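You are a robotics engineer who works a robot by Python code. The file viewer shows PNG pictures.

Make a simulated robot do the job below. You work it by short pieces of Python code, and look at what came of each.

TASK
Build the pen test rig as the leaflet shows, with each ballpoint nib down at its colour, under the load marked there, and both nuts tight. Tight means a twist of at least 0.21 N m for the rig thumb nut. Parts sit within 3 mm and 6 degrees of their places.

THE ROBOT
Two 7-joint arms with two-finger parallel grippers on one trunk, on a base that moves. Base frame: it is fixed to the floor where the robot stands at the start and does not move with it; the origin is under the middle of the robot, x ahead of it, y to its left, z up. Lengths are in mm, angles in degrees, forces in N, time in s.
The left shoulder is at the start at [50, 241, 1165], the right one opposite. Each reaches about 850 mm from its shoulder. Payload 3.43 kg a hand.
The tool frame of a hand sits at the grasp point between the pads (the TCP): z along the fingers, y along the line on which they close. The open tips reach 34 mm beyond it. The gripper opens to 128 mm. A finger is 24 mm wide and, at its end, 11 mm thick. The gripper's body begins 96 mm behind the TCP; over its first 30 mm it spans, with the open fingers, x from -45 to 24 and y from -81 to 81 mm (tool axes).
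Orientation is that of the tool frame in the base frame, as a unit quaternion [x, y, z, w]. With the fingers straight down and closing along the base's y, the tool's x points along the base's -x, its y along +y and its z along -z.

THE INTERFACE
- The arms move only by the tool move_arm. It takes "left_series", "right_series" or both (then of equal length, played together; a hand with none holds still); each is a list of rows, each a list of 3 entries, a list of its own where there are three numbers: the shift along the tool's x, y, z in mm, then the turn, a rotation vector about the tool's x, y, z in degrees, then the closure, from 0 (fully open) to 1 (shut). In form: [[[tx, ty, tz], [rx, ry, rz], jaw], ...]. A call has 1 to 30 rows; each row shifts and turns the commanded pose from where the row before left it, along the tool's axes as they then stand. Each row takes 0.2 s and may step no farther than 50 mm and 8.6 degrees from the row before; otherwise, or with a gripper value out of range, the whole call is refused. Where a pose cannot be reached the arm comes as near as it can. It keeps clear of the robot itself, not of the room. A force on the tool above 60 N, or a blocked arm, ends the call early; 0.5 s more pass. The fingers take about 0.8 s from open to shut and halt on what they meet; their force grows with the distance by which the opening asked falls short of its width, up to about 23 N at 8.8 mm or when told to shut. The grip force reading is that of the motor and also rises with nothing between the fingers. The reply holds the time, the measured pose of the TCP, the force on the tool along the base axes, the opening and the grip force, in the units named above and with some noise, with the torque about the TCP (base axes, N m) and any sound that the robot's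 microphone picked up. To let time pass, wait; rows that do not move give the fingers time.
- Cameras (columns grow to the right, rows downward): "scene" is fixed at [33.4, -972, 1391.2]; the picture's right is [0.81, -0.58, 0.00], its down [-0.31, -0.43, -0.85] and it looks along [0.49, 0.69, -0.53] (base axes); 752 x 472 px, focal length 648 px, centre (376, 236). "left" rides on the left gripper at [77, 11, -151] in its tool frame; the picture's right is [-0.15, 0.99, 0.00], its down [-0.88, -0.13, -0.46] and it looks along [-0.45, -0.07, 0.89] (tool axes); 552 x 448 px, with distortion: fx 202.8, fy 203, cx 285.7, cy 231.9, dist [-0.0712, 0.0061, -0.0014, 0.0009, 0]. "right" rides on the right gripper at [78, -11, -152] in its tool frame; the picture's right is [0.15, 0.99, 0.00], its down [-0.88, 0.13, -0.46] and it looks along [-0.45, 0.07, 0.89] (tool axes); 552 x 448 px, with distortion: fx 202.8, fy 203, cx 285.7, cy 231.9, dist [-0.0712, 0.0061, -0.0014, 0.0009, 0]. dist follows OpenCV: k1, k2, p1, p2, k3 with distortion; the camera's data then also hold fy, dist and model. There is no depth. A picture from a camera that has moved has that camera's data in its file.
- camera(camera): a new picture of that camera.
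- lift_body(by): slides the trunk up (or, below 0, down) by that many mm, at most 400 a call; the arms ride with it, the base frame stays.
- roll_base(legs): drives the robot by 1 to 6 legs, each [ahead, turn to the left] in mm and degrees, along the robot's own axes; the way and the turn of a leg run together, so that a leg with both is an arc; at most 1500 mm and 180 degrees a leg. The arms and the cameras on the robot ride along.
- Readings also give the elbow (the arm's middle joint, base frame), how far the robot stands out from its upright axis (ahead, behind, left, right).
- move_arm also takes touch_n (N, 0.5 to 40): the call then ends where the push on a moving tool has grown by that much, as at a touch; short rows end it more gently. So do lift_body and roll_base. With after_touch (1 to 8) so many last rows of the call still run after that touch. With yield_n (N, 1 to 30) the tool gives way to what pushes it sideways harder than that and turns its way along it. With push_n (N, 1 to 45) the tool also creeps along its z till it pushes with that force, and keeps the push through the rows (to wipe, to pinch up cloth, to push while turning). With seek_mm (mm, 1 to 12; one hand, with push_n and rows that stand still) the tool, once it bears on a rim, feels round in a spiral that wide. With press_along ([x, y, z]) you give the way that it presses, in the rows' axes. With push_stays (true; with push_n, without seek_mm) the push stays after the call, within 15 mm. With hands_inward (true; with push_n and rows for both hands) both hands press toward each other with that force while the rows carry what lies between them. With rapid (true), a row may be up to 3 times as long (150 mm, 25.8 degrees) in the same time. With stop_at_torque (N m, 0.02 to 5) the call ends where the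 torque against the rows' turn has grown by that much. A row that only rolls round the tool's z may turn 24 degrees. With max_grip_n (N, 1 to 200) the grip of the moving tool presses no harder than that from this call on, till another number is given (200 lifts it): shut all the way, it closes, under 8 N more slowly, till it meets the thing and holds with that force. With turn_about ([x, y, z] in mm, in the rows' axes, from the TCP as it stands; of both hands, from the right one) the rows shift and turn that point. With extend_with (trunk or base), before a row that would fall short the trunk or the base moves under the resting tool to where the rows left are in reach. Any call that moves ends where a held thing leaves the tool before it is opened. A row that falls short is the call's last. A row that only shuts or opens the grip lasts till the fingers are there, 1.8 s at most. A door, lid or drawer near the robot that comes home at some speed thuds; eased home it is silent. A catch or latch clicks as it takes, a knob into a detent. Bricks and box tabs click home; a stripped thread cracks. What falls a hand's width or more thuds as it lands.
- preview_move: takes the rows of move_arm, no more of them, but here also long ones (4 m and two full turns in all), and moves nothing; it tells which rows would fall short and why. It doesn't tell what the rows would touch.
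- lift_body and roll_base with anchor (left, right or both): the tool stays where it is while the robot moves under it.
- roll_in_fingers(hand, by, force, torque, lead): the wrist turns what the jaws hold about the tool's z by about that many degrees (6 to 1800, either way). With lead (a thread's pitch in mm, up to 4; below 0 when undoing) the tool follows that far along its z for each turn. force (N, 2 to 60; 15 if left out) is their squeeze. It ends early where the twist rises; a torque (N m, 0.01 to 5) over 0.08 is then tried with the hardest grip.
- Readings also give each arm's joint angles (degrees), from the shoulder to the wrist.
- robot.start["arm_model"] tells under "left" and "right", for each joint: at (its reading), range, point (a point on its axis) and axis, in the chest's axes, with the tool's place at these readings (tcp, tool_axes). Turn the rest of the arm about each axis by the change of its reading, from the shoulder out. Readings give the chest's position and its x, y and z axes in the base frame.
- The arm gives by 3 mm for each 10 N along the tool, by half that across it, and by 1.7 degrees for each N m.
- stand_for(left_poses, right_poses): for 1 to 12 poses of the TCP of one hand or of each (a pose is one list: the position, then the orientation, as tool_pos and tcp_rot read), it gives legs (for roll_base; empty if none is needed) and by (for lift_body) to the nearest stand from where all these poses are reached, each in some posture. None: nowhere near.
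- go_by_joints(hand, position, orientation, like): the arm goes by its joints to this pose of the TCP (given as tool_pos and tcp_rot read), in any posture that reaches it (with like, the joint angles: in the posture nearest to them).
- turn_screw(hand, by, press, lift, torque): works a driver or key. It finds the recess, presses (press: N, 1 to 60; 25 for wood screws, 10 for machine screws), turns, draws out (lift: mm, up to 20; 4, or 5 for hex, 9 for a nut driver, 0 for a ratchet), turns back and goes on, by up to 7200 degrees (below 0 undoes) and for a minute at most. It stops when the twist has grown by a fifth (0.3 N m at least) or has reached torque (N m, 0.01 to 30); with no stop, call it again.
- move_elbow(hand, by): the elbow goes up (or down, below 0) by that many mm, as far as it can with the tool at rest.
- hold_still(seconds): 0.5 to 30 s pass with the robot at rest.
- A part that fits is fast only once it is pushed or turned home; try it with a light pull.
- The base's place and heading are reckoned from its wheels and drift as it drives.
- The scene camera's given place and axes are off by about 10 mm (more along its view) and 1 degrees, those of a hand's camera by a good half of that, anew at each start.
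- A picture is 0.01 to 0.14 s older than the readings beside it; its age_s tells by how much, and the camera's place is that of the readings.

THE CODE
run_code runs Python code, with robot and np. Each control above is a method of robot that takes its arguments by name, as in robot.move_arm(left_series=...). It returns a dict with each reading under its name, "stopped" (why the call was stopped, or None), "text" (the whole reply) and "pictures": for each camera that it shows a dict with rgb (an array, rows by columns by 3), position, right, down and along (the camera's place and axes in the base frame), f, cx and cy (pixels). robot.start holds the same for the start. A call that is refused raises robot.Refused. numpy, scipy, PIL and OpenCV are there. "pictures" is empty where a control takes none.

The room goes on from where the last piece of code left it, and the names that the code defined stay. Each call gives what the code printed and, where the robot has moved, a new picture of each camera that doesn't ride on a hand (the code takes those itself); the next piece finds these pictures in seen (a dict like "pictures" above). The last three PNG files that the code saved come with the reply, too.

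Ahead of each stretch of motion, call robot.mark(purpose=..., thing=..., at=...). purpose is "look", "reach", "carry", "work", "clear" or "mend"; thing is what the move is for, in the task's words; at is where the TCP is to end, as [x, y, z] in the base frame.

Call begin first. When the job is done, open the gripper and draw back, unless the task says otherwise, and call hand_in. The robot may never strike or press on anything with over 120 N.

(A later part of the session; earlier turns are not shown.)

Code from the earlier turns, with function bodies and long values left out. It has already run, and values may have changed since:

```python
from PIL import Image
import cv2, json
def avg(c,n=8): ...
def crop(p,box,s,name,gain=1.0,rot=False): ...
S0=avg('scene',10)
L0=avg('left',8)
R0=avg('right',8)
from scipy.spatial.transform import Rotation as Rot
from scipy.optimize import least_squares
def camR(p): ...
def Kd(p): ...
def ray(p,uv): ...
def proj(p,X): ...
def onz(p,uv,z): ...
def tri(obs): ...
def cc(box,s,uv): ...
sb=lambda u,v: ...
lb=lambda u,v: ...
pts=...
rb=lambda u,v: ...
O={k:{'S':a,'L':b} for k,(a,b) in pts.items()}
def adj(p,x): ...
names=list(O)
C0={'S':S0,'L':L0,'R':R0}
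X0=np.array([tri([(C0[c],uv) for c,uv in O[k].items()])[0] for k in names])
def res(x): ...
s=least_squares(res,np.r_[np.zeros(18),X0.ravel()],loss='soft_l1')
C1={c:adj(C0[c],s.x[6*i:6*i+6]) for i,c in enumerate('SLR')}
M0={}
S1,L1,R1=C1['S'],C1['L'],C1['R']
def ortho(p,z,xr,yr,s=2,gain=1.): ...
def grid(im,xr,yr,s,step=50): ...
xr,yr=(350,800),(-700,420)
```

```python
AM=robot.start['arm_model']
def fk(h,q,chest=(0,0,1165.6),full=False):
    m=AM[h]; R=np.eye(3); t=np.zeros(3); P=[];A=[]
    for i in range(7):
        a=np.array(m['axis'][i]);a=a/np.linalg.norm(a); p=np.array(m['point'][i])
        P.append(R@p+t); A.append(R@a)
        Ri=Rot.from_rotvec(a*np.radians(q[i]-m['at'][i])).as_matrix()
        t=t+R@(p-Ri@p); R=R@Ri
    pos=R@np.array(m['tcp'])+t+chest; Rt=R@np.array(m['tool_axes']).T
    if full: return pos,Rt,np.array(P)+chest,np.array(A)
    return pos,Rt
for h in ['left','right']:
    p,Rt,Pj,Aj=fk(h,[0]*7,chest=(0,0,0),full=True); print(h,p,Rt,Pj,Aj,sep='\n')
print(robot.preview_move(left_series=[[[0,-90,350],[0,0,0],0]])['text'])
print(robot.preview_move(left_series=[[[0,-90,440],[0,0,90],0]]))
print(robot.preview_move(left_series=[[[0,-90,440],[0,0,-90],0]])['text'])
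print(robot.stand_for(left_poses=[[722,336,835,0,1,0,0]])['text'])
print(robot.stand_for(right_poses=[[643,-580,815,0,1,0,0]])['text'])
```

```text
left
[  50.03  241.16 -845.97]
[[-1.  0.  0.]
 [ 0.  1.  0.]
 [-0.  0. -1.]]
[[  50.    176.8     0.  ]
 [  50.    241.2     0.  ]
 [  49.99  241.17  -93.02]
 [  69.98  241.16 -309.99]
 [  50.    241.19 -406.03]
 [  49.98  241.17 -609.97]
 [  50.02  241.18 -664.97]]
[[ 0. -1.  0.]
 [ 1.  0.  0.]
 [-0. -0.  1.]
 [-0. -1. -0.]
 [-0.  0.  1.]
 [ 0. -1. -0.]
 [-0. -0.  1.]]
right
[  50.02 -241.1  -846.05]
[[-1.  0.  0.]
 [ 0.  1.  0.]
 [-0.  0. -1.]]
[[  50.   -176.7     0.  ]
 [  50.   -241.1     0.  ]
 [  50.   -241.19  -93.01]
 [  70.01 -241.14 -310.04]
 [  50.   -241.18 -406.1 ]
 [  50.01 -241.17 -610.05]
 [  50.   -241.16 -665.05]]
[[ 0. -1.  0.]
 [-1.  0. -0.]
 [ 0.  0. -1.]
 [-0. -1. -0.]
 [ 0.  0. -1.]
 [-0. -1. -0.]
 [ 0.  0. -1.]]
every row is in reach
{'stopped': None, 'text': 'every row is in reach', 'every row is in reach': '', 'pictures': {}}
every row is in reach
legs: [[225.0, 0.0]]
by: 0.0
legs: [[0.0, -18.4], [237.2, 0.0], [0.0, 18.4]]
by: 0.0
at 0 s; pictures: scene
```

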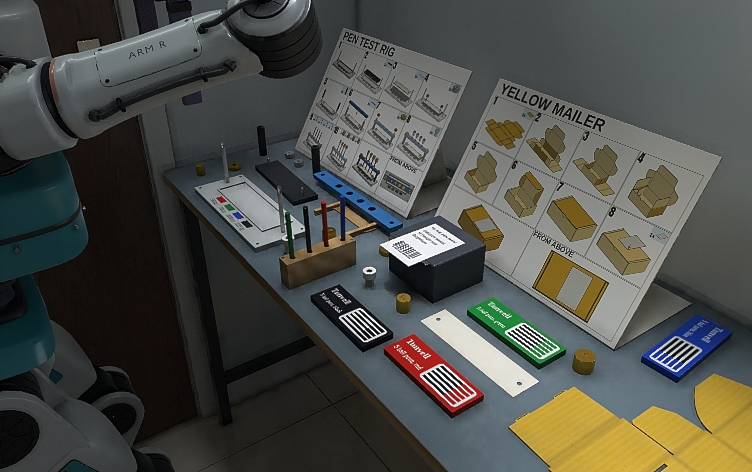

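```python
def Rz(a): return Rot.from_euler('z',a,degrees=True).as_matrix()
RD=np.diag([-1.,1,-1])
def ori(yaw,tilt=0):
    # yaw 0: camera on the robot's side. tilt>0: fingers lean away from the camera's side (about the closing axis)
    return Rz(yaw)@Rot.from_euler('y',-tilt,degrees=True).as_matrix()@RD
print(ori(0,20))
def _rod(a,t):
    K=np.array([[0,-a[2],a[1]],[a[2],0,-a[0]],[-a[1],a[0],0]]); return np.eye(3)+np.sin(t)*K+(1-np.cos(t))*K@K
Z={}
for h in ['left','right']:
    p,Rt,Pj,Aj=fk(h,[0]*7,chest=(0,0,0),full=True); Z[h]=(p,Rt,Pj,Aj/np.linalg.norm(Aj,axis=1)[:,None])
LIM=np.array(AM['left']['range'])
def fk0(h,q):
    p0,R0_,Pj,Aj=Z[h]; R=np.eye(3);t=np.zeros(3);P=np.zeros((7,3));A=np.zeros((7,3))
    for i in range(7):
        P[i]=R@Pj[i]+t;A[i]=R@Aj[i]; Ri=_rod(Aj[i],np.radians(q[i])); t=t+R@(Pj[i]-Ri@Pj[i]);R=R@Ri
    pos=R@p0+t; J=np.vstack([np.cross(A,pos-P).T/300,A.T]); return pos,R@R0_,P,J
def ik(h,q,pos,R,n=60):
    q=np.array(q,float)
    for i in range(n):
        p,Rt,P,J=fk0(h,q); e=np.r_[(pos-p)/300,Rot.from_matrix(R@Rt.T).as_rotvec()]
        if np.linalg.norm(e)<1e-4: return q,True
        d=J.T@np.linalg.solve(J@J.T+1e-4*np.eye(6),e); m=np.abs(d).max()
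        q=q+np.degrees(d*min(1,.3/m))
    return q,False
def manifold(h,pos,R,base):
    # base=(x,y,heading,chest z); all postures by swivel
    B=Rz(base[2]); c=np.array([base[0],base[1],base[3]]); pl=B.T@(np.array(pos)-c); Rl=B.T@R
    q,ok=ik(h,[70,50,-70,70,0,0,0],pl,Rl,1)
    W=pl-Rl[:,2]*236; S=Z[h][2][1]
    if np.linalg.norm(W-S)>608: return []
    out=[]
    q,ok=ik(h,[60,50,-70,70,70,-80,0] if h=='left' else [60,50,-70,70,-70,80,0],pl,Rl,200)
    if not ok: return []
    for sg in (1,-1):
        qq=q.copy(); prev=None
        for k in range(60):
            p,Rt,P,J=fk0(h,qq); nv=np.linalg.svd(J)[2][-1]
            if prev is None: nv=nv*sg*np.sign(nv[2])
            elif nv@prev<0: nv=-nv
            prev=nv
            for flip in (0,1):
                w=qq.copy()
                if flip: w[4]+=180;w[5]*=-1;w[6]+=180
                w=(w+180)%360-180
                if (w>LIM[:,0]+2).all() and (w<LIM[:,1]-2).all(): out.append((w,B@P[3]+c))
            qq,ok=ik(h,qq+nv*6,pl,Rl,10)
    return out
TL={'platen':([571,161,813],-90),'platen_set':([465,92,820],-90),'col':([645,278,812],45),'sp1':([601,327,855],90),'postL':([465,217,960],45),'postL2':([465,217,895],0),'postR':([465,-31,960],0),'nutL':([514,295,812],70),'wL':([441,308,815],90),'bar':([640,0,820],90),'red':([465,152,1010],0)}
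for base in [(0,0,0,1165),(100,0,0,1165),(100,-110,0,1165),(100,-110,0,1230),(100,-110,0,1080),(100,-150,10,1165)]:
    print(base)
    for k,(p,y) in TL.items():
        m=manifold('left',p,ori(y),base)
        if not m: print('  ',k,'none');continue
        E=np.array([e for w,e in m]); i=E[:,2].argmax(); j=E[:,2].argmin()
        print('  ',k,'top',E[i].round(0),m[i][0].round(0),'low',E[j].round(0),'ymax',E[:,1].max().round(0))
```

```text
[[-0.94  0.    0.34]
 [ 0.    1.    0.  ]
 [-0.34  0.   -0.94]]
(0, 0, 0, 1165)
   platen top [ 353.  286. 1215.] [ 102.   10. -143.   63.  131.  -54.  -57.] low [286. 209. 966.] ymax 342.0
   platen_set top [ 343.  272. 1264.] [ 112.    8. -142.   92.  120.  -44.  -30.] low [274. 303. 959.] ymax 358.0
   col top [ 359.  240. 1132.] [  87.   -2.  144.   20. -142.  -71.   35.] low [ 346.  259. 1072.] ymax 294.0
   sp1 top [ 354.  216. 1222.] [ 104.   -7.  144.   54. -137.  -61.   63.] low [ 315.  283. 1009.] ymax 403.0
   postL top [ 263.  393. 1333.] [ 132.   31. -143.  102.  123.  -61.   90.] low [ 284.  430. 1085.] ymax 452.0
   postL2 top [ 287.  387. 1303.] [ 124.   30. -144.  101.  117.  -53.   48.] low [ 265.  414. 1022.] ymax 452.0
   postR top [ 286.  156. 1349.] [ 131.  -14. -143.   79.  157.  -56.   48.] low [ 352.  229. 1095.] ymax 250.0
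   nutL top [ 336.  144. 1237.] [ 107.  -21.  142.   84. -118.  -49.   25.] low [261. 164. 951.] ymax 456.0
   wL top [ 256.  465. 1228.] [ 111.   49. -141.  103.   98.  -53.  135.] low [182. 423. 951.] ymax 498.0
   bar none
   red top [ 260.  329. 1377.] [ 138.   19. -143.   98.  138.  -61.   44.] low [ 320.  392. 1137.] ymax 407.0
(100, 0, 0, 1165)
   platen top [ 433.  335. 1251.] [ 110.   20. -142.   94.  112.  -46.  -34.] low [353. 344. 953.] ymax 406.0
   platen_set top [ 431.  273. 1294.] [ 118.    8. -143.  114.  104.  -37.   -5.] low [349. 350. 953.] ymax 387.0
   col top [ 441.  152. 1229.] [ 106.  -19.  144.   74. -125.  -51.    9.] low [370. 206. 949.] ymax 428.0
   sp1 top [ 429.  166. 1278.] [ 115.  -16.  144.   88. -124.  -49.   43.] low [334. 419. 989.] ymax 480.0
   postL top [ 316.  431. 1346.] [ 141.   40. -145.  125.  115.  -58.  104.] low [ 345.  469. 1085.] ymax 489.0
   postL2 top [ 350.  433. 1306.] [ 129.   40. -144.  125.  102.  -53.   66.] low [ 323.  463. 1032.] ymax 489.0
   postR top [ 312.  125. 1403.] [ 149.  -20. -143.  101.   -7.   43. -134.] low [ 453.  253. 1097.] ymax 270.0
   nutL top [ 351.  469. 1231.] [ 113.   49. -143.  109.   94.  -52.  122.] low [266. 436. 952.] ymax 504.0
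   wL top [ 292.  513. 1212.] [ 115.   64. -144.  124.   81.  -58.  149.] low [201. 457. 948.] ymax 531.0
   bar top [ 449.  172. 1212.] [ 102.  -11. -144.   56.  139.  -56.  135.] low [380. 133. 986.] ymax 232.0
   red top [ 308.  349. 1410.] [ 150.   22. -144.  121.  137.  -54.   54.] low [ 400.  422. 1131.] ymax 440.0
(100, -110, 0, 1165)
   platen top [ 391.  314. 1235.] [ 110.   38. -142.   96.  105.  -51.  -45.] low [316. 288. 954.] ymax 359.0
   platen_set top [ 392.  301. 1260.] [ 115.   35. -144.  121.   90.  -47.  -14.] low [287. 311. 952.] ymax 364.0
   col top [ 455.  127. 1225.] [ 104.   -3.  144.   67. -132.  -51.    3.] low [370. 199. 956.] ymax 353.0
   sp1 top [ 439.  155. 1277.] [ 114.    2.  144.   79. -136.  -49.   40.] low [317. 328. 992.] ymax 395.0
   postL top [ 245.  412. 1257.] [ 141.   67. -143.  123.  103.  -77.   90.] low [ 262.  410. 1086.] ymax 425.0
   postL2 top [ 261.  414. 1232.] [ 128.   68. -141.  123.   94.  -70.   48.] low [ 245.  391. 1023.] ymax 425.0
   postR top [ 341.  141. 1410.] [ 145.    4. -144.  116.  145.  -42.   57.] low [ 427.  245. 1083.] ymax 267.0
   nutL top [ 439.  116. 1277.] [ 114.   -5.  144.  102. -114.  -39.   -3.] low [234. 337. 947.] ymax 422.0
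   wL top [ 198.  438. 1172.] [ 116.   84. -141.  116.   82.  -67.  122.] low [163. 351. 946.] ymax 439.0
   bar top [ 452.  149. 1237.] [ 106.    5. -145.   71.  132.  -50.  132.] low [381. 118. 958.] ymax 220.0
   red top [ 270.  365. 1331.] [ 149.   51. -143.  123.  117.  -72.   51.] low [ 320.  389. 1132.] ymax 400.0
(100, -110, 0, 1230)
   platen top [ 412.  295. 1266.] [ 101.   34. -144.   90.  104.  -43.  -45.] low [288. 135. 952.] ymax 348.0
   platen_set top [ 414.  288. 1279.] [ 104.   32. -144.  115.   80.  -43.   -9.] low [233. 256. 958.] ymax 355.0
   col top [ 460.  136. 1238.] [  95.   -1.  145.   60. -129.  -48.    4.] low [ 360.  191. 1009.] ymax 337.0
   sp1 top [ 453.  159. 1292.] [ 105.    3.  145.   74. -130.  -46.   37.] low [341. 209. 997.] ymax 386.0
   postL top [ 262.  412. 1300.] [ 129.   67. -143.  123.   94.  -69.   93.] low [ 244.  394. 1093.] ymax 425.0
   postL2 top [ 284.  408. 1277.] [ 116.   65. -141.  120.   86.  -61.   51.] low [ 220.  363. 1036.] ymax 422.0
   postR top [ 388.  142. 1429.] [ 133.    4. -144.  116.  127.  -37.   71.] low [ 406.  247. 1098.] ymax 267.0
   nutL top [ 456.  116. 1282.] [ 103.   -5.  143.   96. -103.  -38.   -8.] low [237. 232. 949.] ymax 413.0
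   wL top [ 239.  429. 1238.] [ 106.   76. -144.  110.   79.  -52.  126.] low [277.  76. 952.] ymax 434.0
   bar top [ 460.  143. 1250.] [  97.    4. -144.   65.  127.  -47.  132.] low [ 353.   73. 1002.] ymax 206.0
   red top [ 296.  369. 1366.] [ 138.   52. -144.  125.  107.  -65.   56.] low [ 307.  381. 1133.] ymax 403.0
(100, -110, 0, 1080)
   platen top [ 366.  316. 1206.] [ 124.   39. -145.  100.  114.  -57.  -49.] low [346. 331. 945.] ymax 367.0
   platen_set top [ 354.  306. 1236.] [ 131.   36. -144.  125.  106.  -52.  -23.] low [337. 343. 950.] ymax 369.0
   col top [ 437.  123. 1199.] [ 116.   -4.  144.   72. -139.  -57.    5.] low [364. 314. 948.] ymax 362.0
   sp1 top [ 412.  152. 1246.] [ 125.    2.  144.   80. -145.  -56.   45.] low [323. 371. 986.] ymax 398.0
   postL top [ 229.  403. 1208.] [ 154.   63. -143.  118.  115.  -86.   87.] low [ 273.  416. 1078.] ymax 420.0
   postL2 top [ 240.  410. 1182.] [ 145.   66. -144.  122.  106.  -79.   44.] low [ 266.  413. 1020.] ymax 425.0
   postR top [ 283.  142. 1361.] [ 158.    4. -144.  112.  160.  -53.   45.] low [ 439.  246. 1081.] ymax 265.0
   nutL top [ 400.  120. 1264.] [ 129.   -4.  145.  106. -133.  -41.    9.] low [250. 391. 941.] ymax 427.0
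   wL top [ 173.  441. 1081.] [ 137.   89. -143.  120.   88.  -84.  120.] low [179. 407. 941.] ymax 441.0
   bar top [ 433.  160. 1204.] [ 117.    8. -142.   75.  135.  -58.  131.] low [428. 188. 955.] ymax 228.0
   red top [ 241.  349. 1283.] [ 160.   47. -143.  116.  130.  -81.   44.] low [ 320.  387. 1127.] ymax 390.0
(100, -150, 10, 1165)
   platen top [ 361.  260. 1239.] [ 108.   24. -144.   83.  119.  -49.  -60.] low [294. 225. 952.] ymax 315.0
   platen_set top [ 344.  270. 1266.] [ 114.   27. -143.  112.   99.  -45.  -29.] low [250. 278. 957.] ymax 336.0
   col top [ 415.  137. 1181.] [  96.   -5.  143.   45. -137.  -61.   11.] low [ 364.  179. 1010.] ymax 281.0
   sp1 top [ 405.  151. 1236.] [ 106.   -2.  144.   59. -138.  -58.   45.] low [341. 210. 995.] ymax 335.0
   postL top [ 218.  354. 1299.] [ 136.   51. -143.  111.  111.  -68.   78.] low [ 230.  372. 1092.] ymax 386.0
   postL2 top [ 240.  354. 1276.] [ 127.   50. -145.  111.  105.  -60.   36.] low [ 217.  351. 1025.] ymax 386.0
   postR top [ 300.  103. 1408.] [ 145.   -3. -145.  110.  153.  -42.   42.] low [ 374.  234. 1086.] ymax 255.0
   nutL top [ 404.  108. 1256.] [ 110.  -10.  145.   88. -122.  -44.    6.] low [328.  81. 947.] ymax 377.0
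   wL top [ 397.  113. 1276.] [ 114.   -8.  143.  103. -111.  -40.    7.] low [158. 316. 951.] ymax 400.0
   bar top [ 413.  120. 1213.] [ 102.   -3. -143.   58.  135.  -56.  121.] low [354.  56. 981.] ymax 176.0
   red top [ 232.  308. 1355.] [ 144.   39. -143.  113.  124.  -67.   37.] low [ 273.  357. 1139.] ymax 365.0
at 0 s; pictures: none, as the robot has not moved
```

```python
def ony(p,uv,y):
    o,v=ray(p,uv); return o+v*(y-o[1])/v[1]
def onx(p,uv,x):
    o,v=ray(p,uv); return o+v*(x-o[0])/v[0]
print('handle plate R',ony(R1,(1015/2,445/2),395),ony(R1,(1030/2,412/2),395),ony(R1,(1070/2,460/2),395),ony(R1,(1070/2,460/2),345))
print('plate S',ony(S1,(155/2,85/2),395),ony(S1,(197/2,78/2),395))
print('plate L',ony(L1,(690/2,45/2),395),ony(L1,(715/2,5/2),395))
print('frame S',ony(S1,(232/2,0),395),ony(S1,(262/2,0),380),ony(S1,(330/2,340/2),380))
for uv in [(176,470),(165,400),(108,680),(287,810),(345,935)]:
    o,v=ray(S1,(uv[0]/2,uv[1]/2)); t=-(o[:2]@v[:2])/(v[:2]@v[:2]); print(uv,o+t*v, ony(S1,(uv[0]/2,uv[1]/2),-150))
print('legs',onz(S1,(453/2,850/2),0),onz(R1,(248/2,297/2),0),onz(R1,(700/2,353/2),0))
crop(R0,(400,100,552,300),5,'a.png',1.6)
crop(S0,(0,0,220,472),2,'b.png',1.8)
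crop(L0,(100,0,420,130),4,'c.png',1.5)
```

```text
handle plate R [307.63 395.   930.04] [271.1  395.   925.51] [299.26 395.   984.49] [ 290.78  345.   1015.51]
plate S [ 268.6  395.  1067.9] [ 308.18  395.   1068.84]
plate L [307.72 395.   927.21] [ 310.71  395.   1002.8 ]
frame S [ 355.86  395.   1136.74] [ 380.26  380.   1136.39] [384.49 380.   771.24]
(176, 470) [145.14 -18.21 880.06] [ 128.6  -150.    950.82]
(165, 400) [150.22 -19.67 940.11] [ 133.16 -150.   1002.  ]
(108, 680) [ 56.12  -1.79 702.29] [  51.39 -150.    807.58]
(287, 810) [160.44 -22.8  511.97] [ 142.36 -150.    629.73]
(345, 935) [182.42 -30.37 333.05] [ 162.5  -150.    467.33]
legs [406.9 321.7   0. ] [  417.54 -1083.3      0.  ] [408.13 342.22   0.  ]
at 0 s; pictures: a.png, b.png, c.png
```

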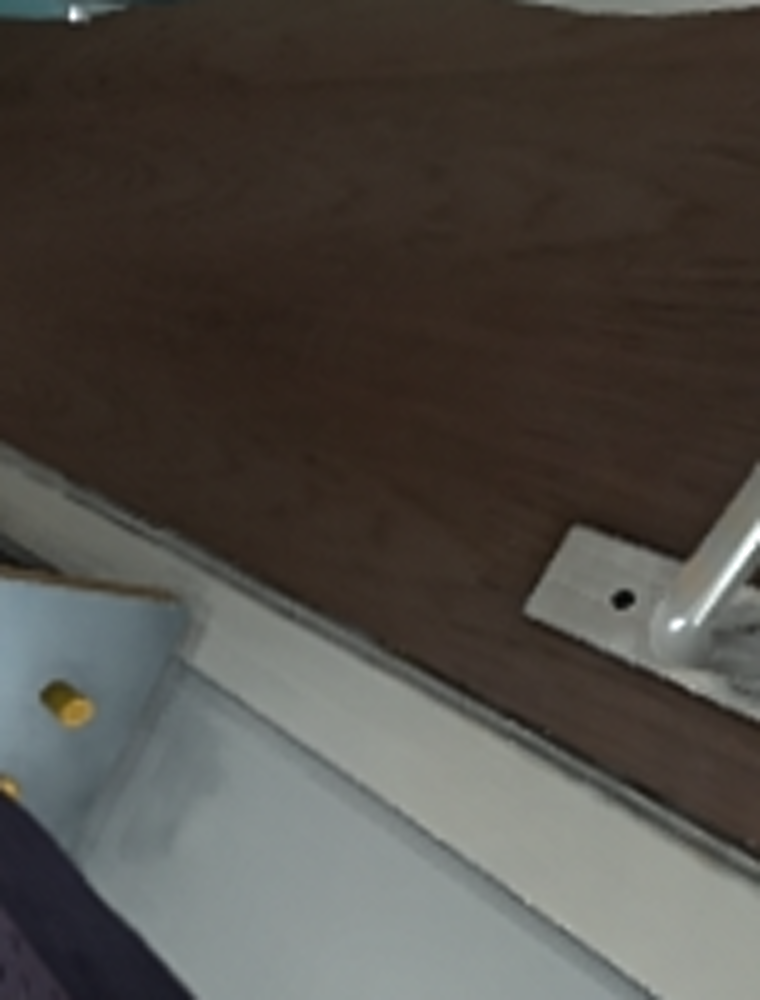

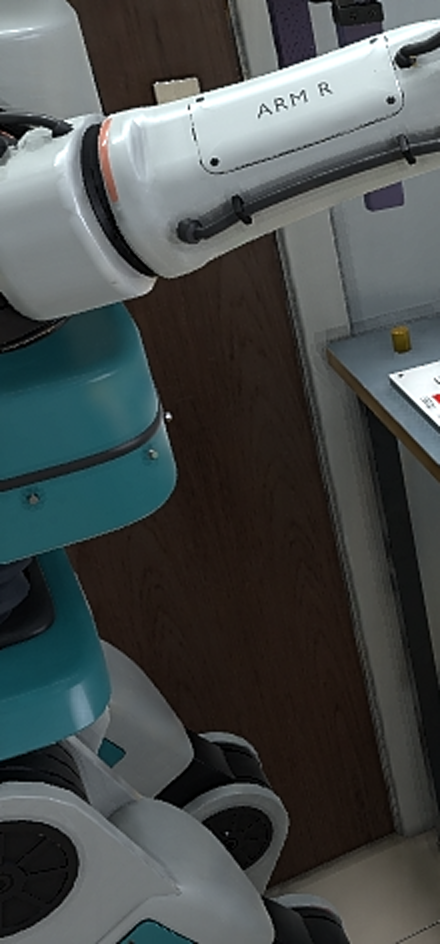

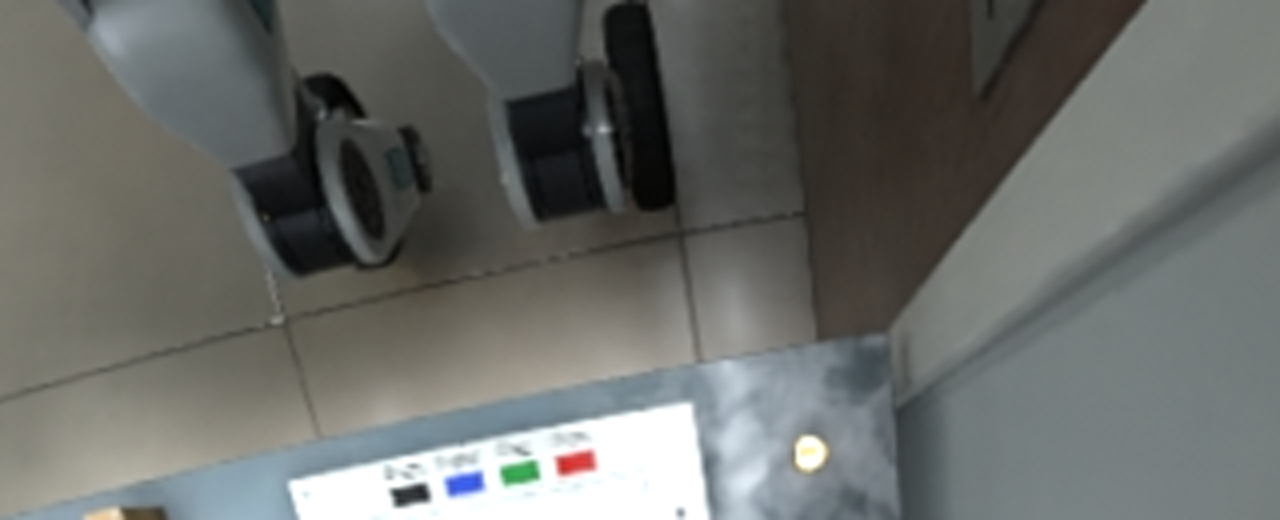

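```python
robot.mark(purpose='reach',thing='stand at the bench for the pen test rig',at=[530,245,1252])
r=robot.roll_base(legs=[[60,-72],[178,0],[40,97]])
print(r['text'])
```

```text
time: 8.9
left_tool_pos: [515.6, 254.7, 1251.7]
left_tcp_rot: [-0.229, 0.973, 0.0, 0.001]
left_wrist_force: [-0.4, 0.4, 0.1]
left_wrist_torque: [0.0, 0.0, 0.01]
left_grip_width: 128.0
left_gripper_force: 0.1
left_joint angles: [129.3, 14.8, -116.4, 30.6, 122.3, -115.2, 14.2]
left_elbow: [260.2, 181.8, 1351.6]
right_tool_pos: [435.9, -178.1, 1148.2]
right_tcp_rot: [-0.23, 0.973, 0.0, 0.0]
right_wrist_force: [0.1, 1.0, -0.3]
right_wrist_torque: [0.01, -0.01, 0.0]
right_grip_width: 128.2
right_gripper_force: 0.1
right_joint angles: [104.6, 26.2, -59.3, 116.6, -59.1, 115.2, -78.9]
right_elbow: [582.7, -401.9, 1245.1]
trunk travel left (down, up): [-337.0, 65.0]
robot x, y, heading: [134.9, -217.4, 26.4]
stands out: [599.0, 280.0, 369.0, 430.0]
chest position: [132.6, -219.4, 1166.3]
chest axes: [[0.8948, 0.4466, -0.0002], [-0.4466, 0.8948, 0.0], [0.0001, 0.0001, 1.0]]
at 9 s; pictures: scene
```

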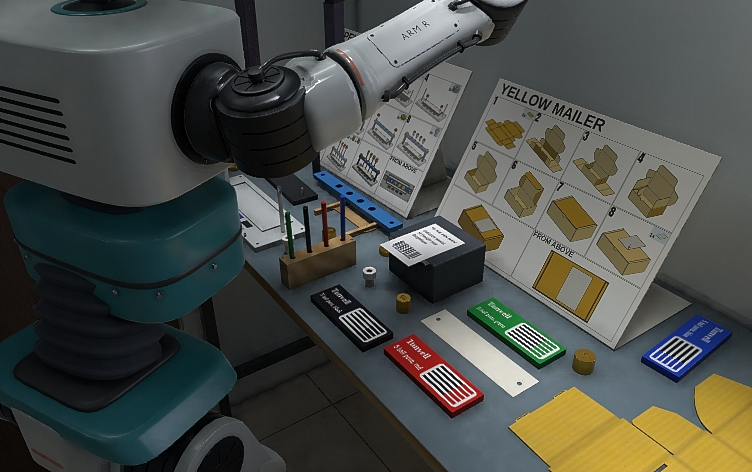

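```python
r=robot.camera(camera='left'); print(r.keys()); print(r['text'])
for i in range(5):
    r=robot.camera(camera='left'); p=r['pictures']['left']; print(r.get('left_tool_pos'),r.get('left_tcp_rot'),p['position'],repr(p['along'].tolist()),r.get('time'))
La=avg('left',6); Ra=avg('right',6)
crop(La,(0,0,552,448),2,'a.png'); crop(Ra,(0,0,552,448),2,'b.png')
```

```text
dict_keys(['stopped', 'text', 'taken', 'pictures'])
taken
None None [ 441.9  230.2 1403. ] [0.4343, 0.1422, -0.8895] None
None None [ 441.9  230.2 1403. ] [0.4343, 0.1422, -0.8895] None
None None [ 441.9  230.2 1403. ] [0.4343, 0.1422, -0.8895] None
None None [ 441.9  230.2 1403. ] [0.4343, 0.1422, -0.8895] None
None None [ 441.9  230.2 1403. ] [0.4343, 0.1422, -0.8895] None
at 9 s; pictures: a.png, b.png
```

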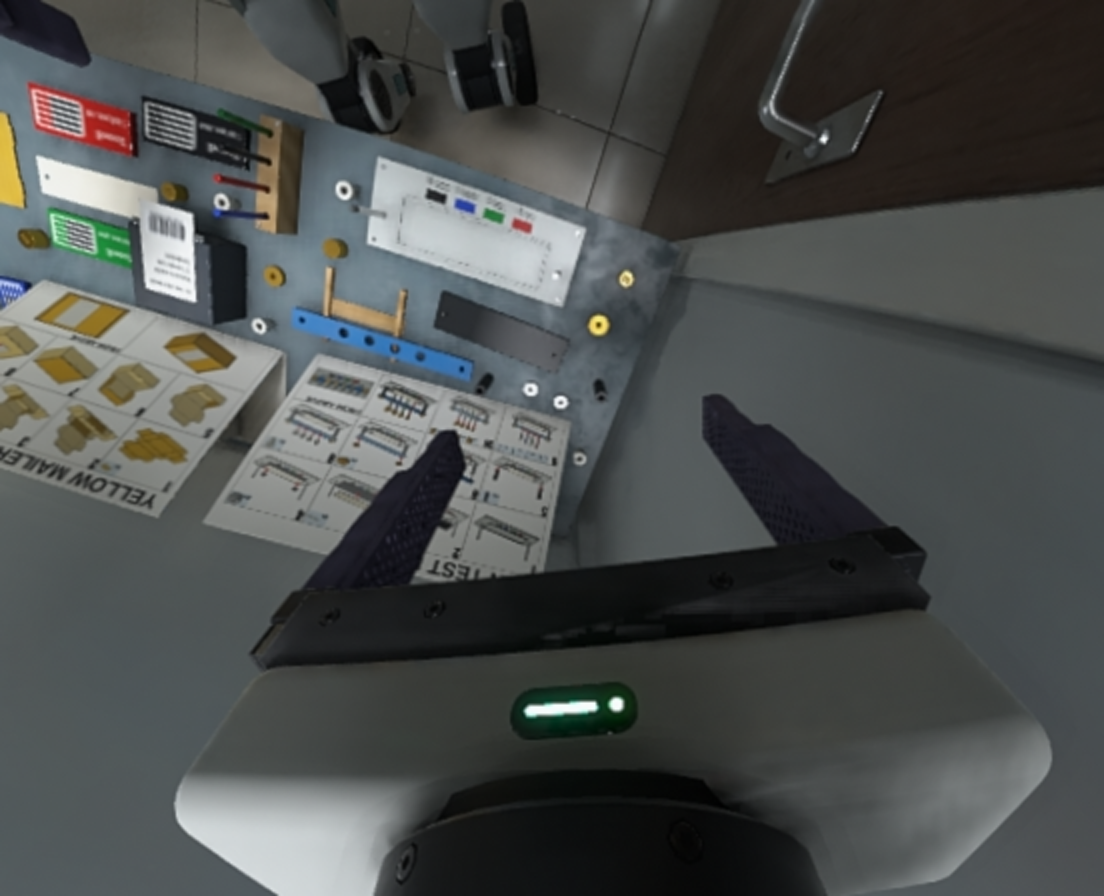

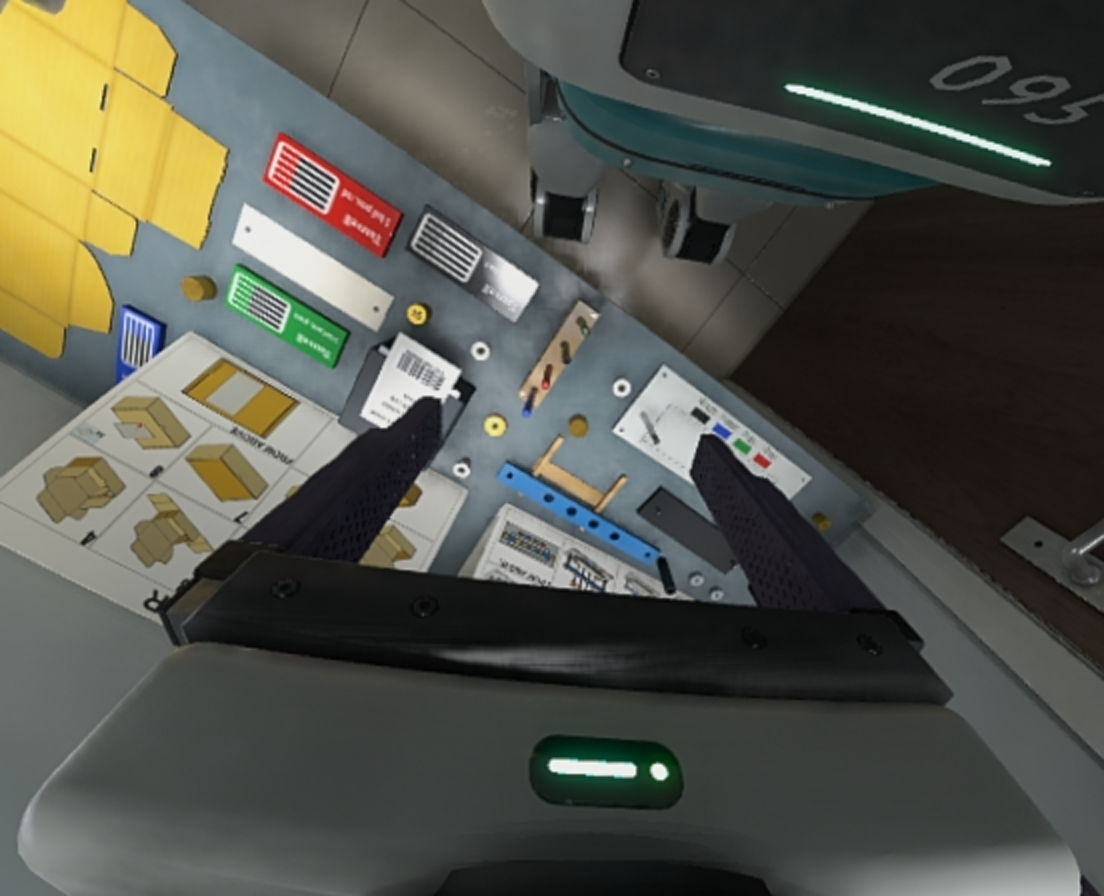

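```python
for i in range(5):
    r=robot.hold_still(seconds=0.5); p=robot.camera(camera='left')['pictures']['left']; p2=robot.camera(camera='right')['pictures']['right']
    print(r['left_tool_pos'],r['left_tcp_rot'],p['position'],p['along'].tolist(),r['right_tool_pos'],p2['position'],r['chest position'],r['robot x, y, heading'],r['left_joint angles'])
```

```text
[515.3, 254.7, 1251.9] [-0.229, 0.973, 0.0, 0.001] [ 441.6  230.3 1403.2] [0.4343, 0.1424, -0.8895] [435.7, -178.0, 1148.2] [ 372.3 -222.4 1302. ] [132.5, -219.4, 1166.3] [134.9, -217.4, 26.4] [129.3, 14.7, -116.4, 30.6, 122.3, -115.2, 14.2]
[515.3, 254.7, 1251.9] [-0.229, 0.973, 0.0, 0.001] [ 441.6  230.2 1403.2] [0.4343, 0.1424, -0.8895] [435.7, -178.0, 1148.2] [ 372.3 -222.4 1302.1] [132.5, -219.5, 1166.3] [134.9, -217.4, 26.4] [129.3, 14.7, -116.4, 30.6, 122.3, -115.2, 14.2]
[515.3, 254.7, 1251.9] [-0.229, 0.973, 0.0, 0.001] [ 441.7  230.2 1403.2] [0.4343, 0.1425, -0.8895] [435.7, -178.0, 1148.2] [ 372.3 -222.4 1302. ] [132.5, -219.5, 1166.3] [134.9, -217.4, 26.4] [129.3, 14.7, -116.4, 30.6, 122.3, -115.2, 14.2]
[515.3, 254.7, 1251.9] [-0.229, 0.973, 0.0, 0.001] [ 441.6  230.2 1403.2] [0.4343, 0.1424, -0.8895] [435.7, -178.0, 1148.2] [ 372.3 -222.4 1302. ] [132.5, -219.5, 1166.3] [134.9, -217.4, 26.4] [129.3, 14.7, -116.4, 30.6, 122.3, -115.2, 14.2]
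[515.3, 254.7, 1251.9] [-0.229, 0.973, 0.0, 0.001] [ 441.6  230.2 1403.2] [0.4343, 0.1424, -0.8895] [435.7, -178.0, 1148.2] [ 372.3 -222.4 1302. ] [132.5, -219.5, 1166.3] [134.9, -217.4, 26.4] [129.3, 14.7, -116.4, 30.6, 122.3, -115.2, 14.2]
at 11 s; pictures: scene
```

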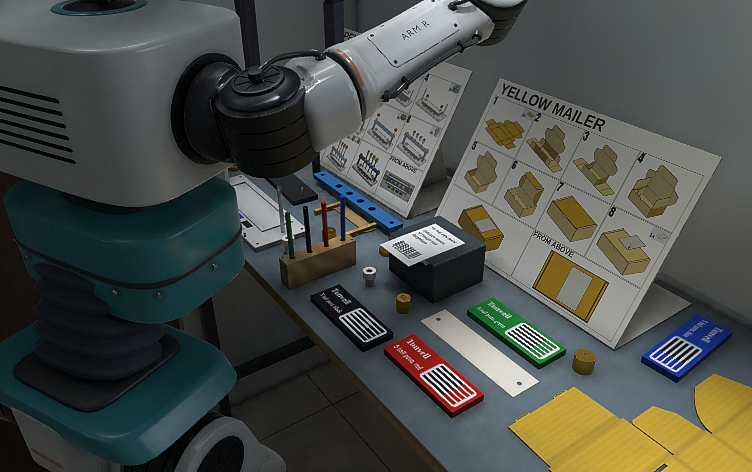

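```python
CAL={}
for h,c,i in (('left','L',1),('right','R',2)):
    Rr=camR(C0[c]); CAL[h]=np.r_[Rr.T@s.x[6*i:6*i+3],Rr.T@s.x[6*i+3:6*i+6]]
def cal(p,x=None):
    x=CAL[p['hand']] if x is None else x
    q=dict(p); Rr=camR(p); R=Rr@Rot.from_rotvec(np.radians(x[3:6])).as_matrix()
    q['position']=np.array(p['position'])+Rr@x[:3]; q['right'],q['down'],q['along']=R.T; return q
IM={}; LAST=r
def snap(h,name,n=6):
    p=avg(h,n); p['hand']=h; p['tp']=np.array(LAST[h+'_tool_pos'],float); p['tR']=Rot.from_quat(LAST[h+'_tcp_rot']).as_matrix(); p['w']=LAST[h+'_grip_width']; IM[name]=p
    print(name,'cam in tool',p['tR'].T@(p['position']-p['tp']),(p['tR'].T@p['along']).round(4).tolist()); return p
La=snap('left','La'); Ra=snap('right','Ra')
L0['hand']='left';R0['hand']='right';IM['L0']=L0;IM['R0']=R0
def view(p,box,s,name,marks=None,gain=1.,lines=None):
    a=np.clip(p['rgb'][box[1]:box[3],box[0]:box[2]]*gain,0,255).astype(np.uint8)
    a=np.ascontiguousarray(cv2.resize(a,None,fx=s,fy=s,interpolation=cv2.INTER_CUBIC))
    f=lambda uv:(np.array(uv)-box[:2]+.5)*s-.5
    for k,X in (marks or {}).items():
        u=f(proj(p,X)[0]); 
        if np.abs(u).max()<5000: cv2.drawMarker(a,tuple(u.round().astype(int).tolist()),(255,0,255),0,7,1)
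    for L in (lines or []):
        cv2.polylines(a,[(f(proj(p,L))*16).round().astype(np.int32)],False,(255,0,255),1,cv2.LINE_AA,4)
    if name: Image.fromarray(a).save(name)
    return a
view(cal(La),(0,40,340,250),4,'a.png',M0); _=view(cal(Ra),(80,80,430,310),4,'b.png',M0)
```

```text
La cam in tool [  76.6    10.87 -151.45] [-0.4505, -0.0658, 0.8904]
Ra cam in tool [  76.57  -11.31 -153.8 ] [-0.4519, 0.0656, 0.8897]
at 11 s; pictures: a.png, b.png
```

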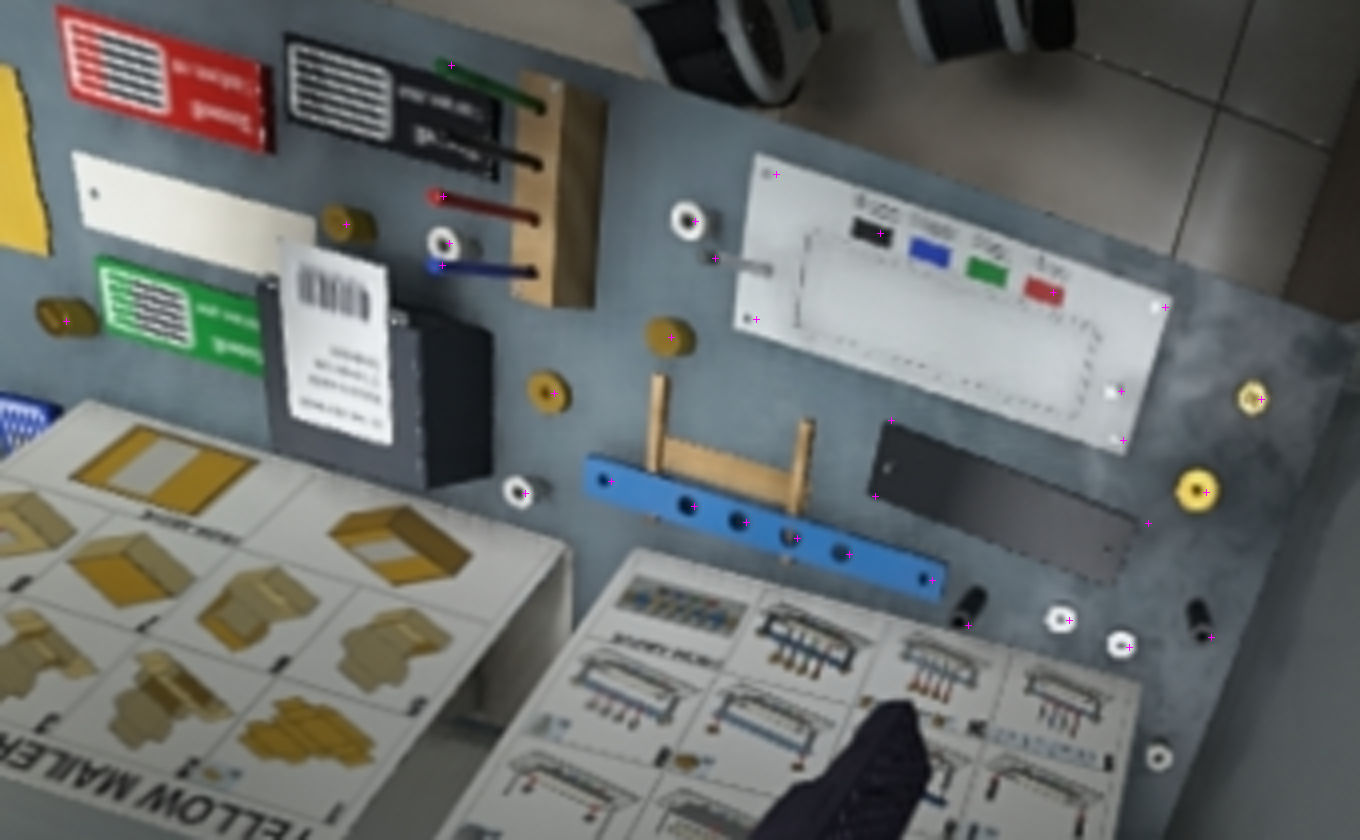

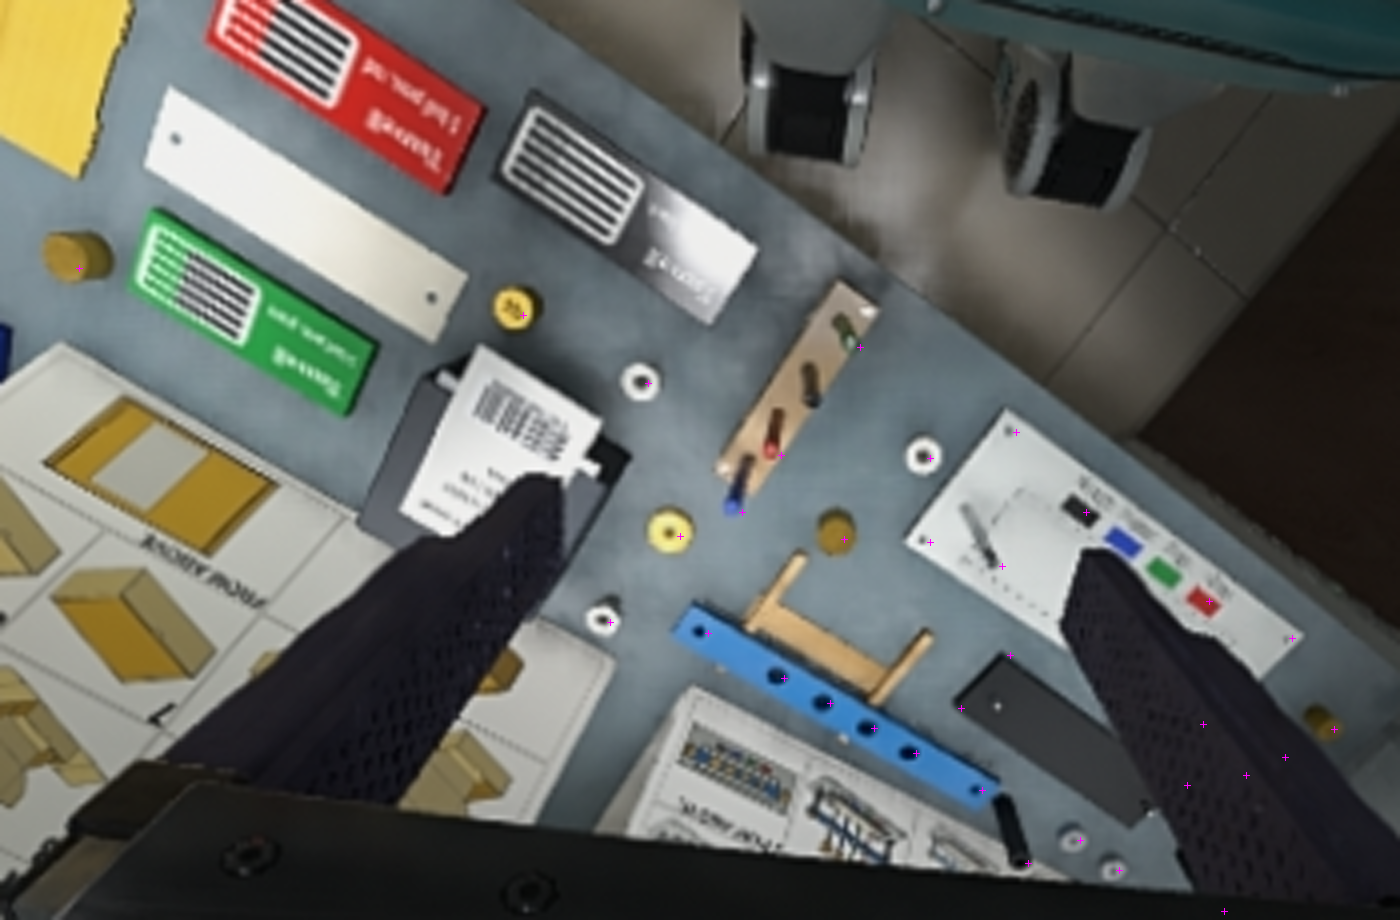

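```python
OBS={k:{ {'S':'S0','L':'L0','R':'R0'}[c]:uv for c,uv in v.items()} for k,v in O.items()}
S0['hand']='scene'; IM['S0']=S0; CAL['scene']=np.r_[camR(S0).T@s.x[:3],camR(S0).T@s.x[3:6]]
def add(im,box,sc,d):
    for k,uv in d.items(): OBS.setdefault(k,{})[im]=cc(box,sc,uv)
OBS['bushD']={'L0':lb(1154,679)}
OBS['padL']={'S0':(877/2,637/2),'R0':None}; OBS['padL'].pop('R0'); OBS['padR']={'S0':(1039/2,767/2),'R0':rb(91,223)}
OBS['blue']={'S0':sb(391,502),'L0':lb(631,229),'R0':rb(951,180)}; OBS['green']={'S0':sb(348,462),'L0':lb(700,216)}
OBS['black_top']={'S0':sb(727,460)}
add('La',(0,40),4,dict(scr_FR=(766,174),scr_BR=(747,319),scr_FL=(1155,306),scr_BL=(1114,439),black=(873,233),blue=(930,252),green=(987,272),red=(1044,291),barR=(603,480),barL=(923,579),h3=(687,505),h2=(738,521),h1=(789,537),h0=(840,553),bushA=(443,245),bushB=(688,221),bushC=(518,492),bushD=(1159,757),col1=(1121,645),col2=(1060,619),nutL=(1197,490),nutR=(545,392),wL=(1252,398),wC=(665,338),wB=(340,222),sp1=(1202,635),sp2=(960,623),red_top=(434,196),blue_top=(433,265),green_top=(440,66),padR=(94,193),postL=(1111,391)))
add('Ra',(80,80),4,dict(scr_FR=(1009,431),scr_BR=(923,540),scr_FL=(1286,637),black=(1080,511),blue=(1123,543),green=(1163,573),red=(1203,601),barR=(700,631),barL=(975,790),h3=(777,676),h2=(822,702),h1=(866,728),h0=(909,752),bushA=(641,382),bushB=(923,457),bushC=(603,620),col1=(1113,870),col2=(1073,839),nutR=(670,532),wB=(513,309),wC=(836,537),wD=(64,258),sp2=(1019,861),red_top=(771,450),blue_top=(732,507),green_top=(851,343),black_top=(812,402),padL=(431,297),padR=(175,139),postR=(993,560),wL=(1330,728)))
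OLD={'S0','L0','R0'}; DR=np.array([0,-6,0.])
def imcal(n,CALx=None,DRx=None):
    p=IM[n]; q=cal(p,(CALx or CAL)[p['hand']])
    if n in OLD and p['hand']!='scene':
        d=DR if DRx is None else DRx; B=Rz(d[2]); c=np.array([500,0,0.])
        q['position']=B@(q['position']-c)+c+[d[0],d[1],0]
        for a in ('right','down','along'): q[a]=B@q[a]
    return q
SAME=[['scr_FL','scr_BL','scr_FR','scr_BR','red','black','blue','green'],['barL','barR','h0','h1','h2','h3'],['bushA','bushB','bushC','bushD'],['col1','col2'],['nutL','nutR'],['sp1','sp2'],['postL','postR'],['padL','padR'],['red_top','green_top','blue_top','black_top']]
SIG={}; M={}; EXTRA=[]
def BA(verbose=True,imsig=(0.3,0.03)):
    global DR
    ns=[k for k in OBS if len(OBS[k])>=2]; ims=sorted({i for k in ns for i in OBS[k]})
    X0=np.array([tri([(imcal(i),uv) for i,uv in OBS[k].items()])[0] for k in ns])
    per={i:([ns.index(k) for k in ns if i in OBS[k]],np.array([OBS[k][i] for k in ns if i in OBS[k]])) for i in ims}
    ni=len(ims)
    def un(x): return {'scene':x[:6],'left':x[6:12],'right':x[12:18]},x[18:21],x[21:21+6*ni].reshape(-1,6),x[21+6*ni:].reshape(-1,3)
    def res(x):
        C,d,E,X=un(x); r=[]
        for j,i in enumerate(ims):
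            q=adj(imcal(i,C,d),E[j]); r.append(((proj(q,X[per[i][0]])-per[i][1])/SIG.get(i,0.4)).ravel())
            r.append(E[j]/np.repeat(imsig,3)/(4 if i in OLD else 1))
        r.append(x[:18]/np.array([12,12,12,.8,.8,.8]+[3.5,3.5,3.5,.4,.4,.4]*2)); r.append(d/[10,10,1])
        for g in SAME:
            zs=np.array([X[ns.index(n)][2] for n in g if n in ns])
            if len(zs)>1: r.append((zs-zs.mean())/.3)
        for f in EXTRA: r.append(np.atleast_1d(f(C,dict(zip(ns,X)))))
        return np.concatenate(r)
    s=least_squares(res,np.r_[CAL['scene'],CAL['left'],CAL['right'],DR,np.zeros(6*ni),X0.ravel()],loss='soft_l1',x_scale='jac',max_nfev=30)
    C,DR,E,X=un(s.x); CAL.update({k:v.copy() for k,v in C.items()}); M.update(dict(zip(ns,X)))
    print('cost',s.cost,CAL,DR)
    if verbose:
        for j,i in enumerate(ims):
            e=proj(adj(imcal(i),E[j]),X[per[i][0]])-per[i][1]; print(i,E[j],'rms',np.sqrt((e**2).mean()).round(2),[(ns[k],v.round(1).tolist()) for k,v in zip(per[i][0],e) if np.abs(v).max()>.9])
BA()
for k,v in M.items(): print(k,v)
```

```text
cost 42.59179756421893 {'left': array([-1.64,  0.79, -3.61, -0.1 , -0.28, -0.31]), 'right': array([1.3 , 0.35, 9.12, 0.71, 0.28, 0.55]), 'scene': array([-3.07,  2.24, -9.  ,  0.73, -0.79, -0.24])} [ 1.12 -5.09 -0.12]
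L0 [-0.17 -0.22 -0.7  -0.04  0.03  0.06] rms 0.24 []
La [ 0.    0.01  0.06  0.   -0.   -0.  ] rms 0.14 []
R0 [ 0.18  0.16  0.4   0.02 -0.02 -0.07] rms 0.29 [('corner', [0.3, 0.9])]
Ra [-0.    0.   -0.04 -0.    0.    0.  ] rms 0.17 []
S0 [-0.07 -0.04  0.02  0.01 -0.01  0.01] rms 0.2 []
scr_FL [410.11 221.54 785.16]
scr_BL [500.89 220.8  785.16]
scr_FR [410.8  -46.35 785.13]
scr_BR [501.13 -46.38 785.12]
red [424.66 146.9  785.12]
black [425.22  27.83 785.09]
barL [641.01 111.81 794.3 ]
barR [ 640.66 -136.63  794.29]
green_top [ 412.68 -174.25  905.34]
red_top [ 476.22 -176.94  905.42]
blue_top [ 511.81 -177.32  905.5 ]
nutL [516.3  289.69 783.46]
wL [443.55 303.29 796.59]
col1 [647.38 272.67 785.38]
col2 [641.47 220.33 785.34]
sp1 [602.84 321.71 842.57]
sp2 [649.2  152.37 842.58]
bushA [ 511.27 -253.72  802.13]
wB [ 518.19 -336.62  796.55]
postL [466.54 211.58 874.38]
postR [467.21 -35.56 874.56]
corner [378.66 363.61 768.54]
platFL [551.59 257.06 782.25]
platFR [539.24  56.75 783.71]
platBR [595.1   55.96 783.34]
bushB [452.8  -86.15 802.14]
bushC [ 666.55 -197.5   802.16]
wC [528.88 -98.18 796.02]
nutR [ 592.94 -189.69  783.5 ]
h0 [640.89  47.02 794.35]
h1 [640.96   6.97 794.32]
h2 [640.73 -32.69 794.32]
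h3 [640.85 -72.18 794.34]
wD [ 641.72 -584.73  795.2 ]
bushD [724.66 330.4  802.14]
padL [ 547.4  -388.74  773.46]
padR [ 548.52 -558.09  773.35]
blue [425.14  67.49 785.13]
green [425.11 107.12 785.1 ]
black_top [ 445.03 -173.92  905.32]
at 11 s; pictures: none, as the robot has not moved
```

```python
def T2W(p,X): return np.atleast_2d(X)@p['tR'].T+p['tp']
def fing(p,w=None):
    w=(p['w'] if w is None else w)/2; L=[]
    for sg in (1,-1):
        L.append(T2W(p,[[12,sg*w,-30],[12,sg*w,0],[12,sg*w,34],[-12,sg*w,34],[-12,sg*w,0],[-12,sg*w,-30]]))
        L.append(T2W(p,[[12,sg*w,34],[12,sg*(w+11),34],[12,sg*(w+11),10]]))
    return L
out=[]
for n in ('La','Ra'):
    p=imcal(n); out.append(np.hstack([view(p,b,8,None,gain=3,lines=fing(p)) for b in ((170,185,250,275),(335,185,415,275))]))
Image.fromarray(out[0]).save('a.png');Image.fromarray(out[1]).save('b.png')
```

```text
at 11 s; pictures: a.png, b.png
```

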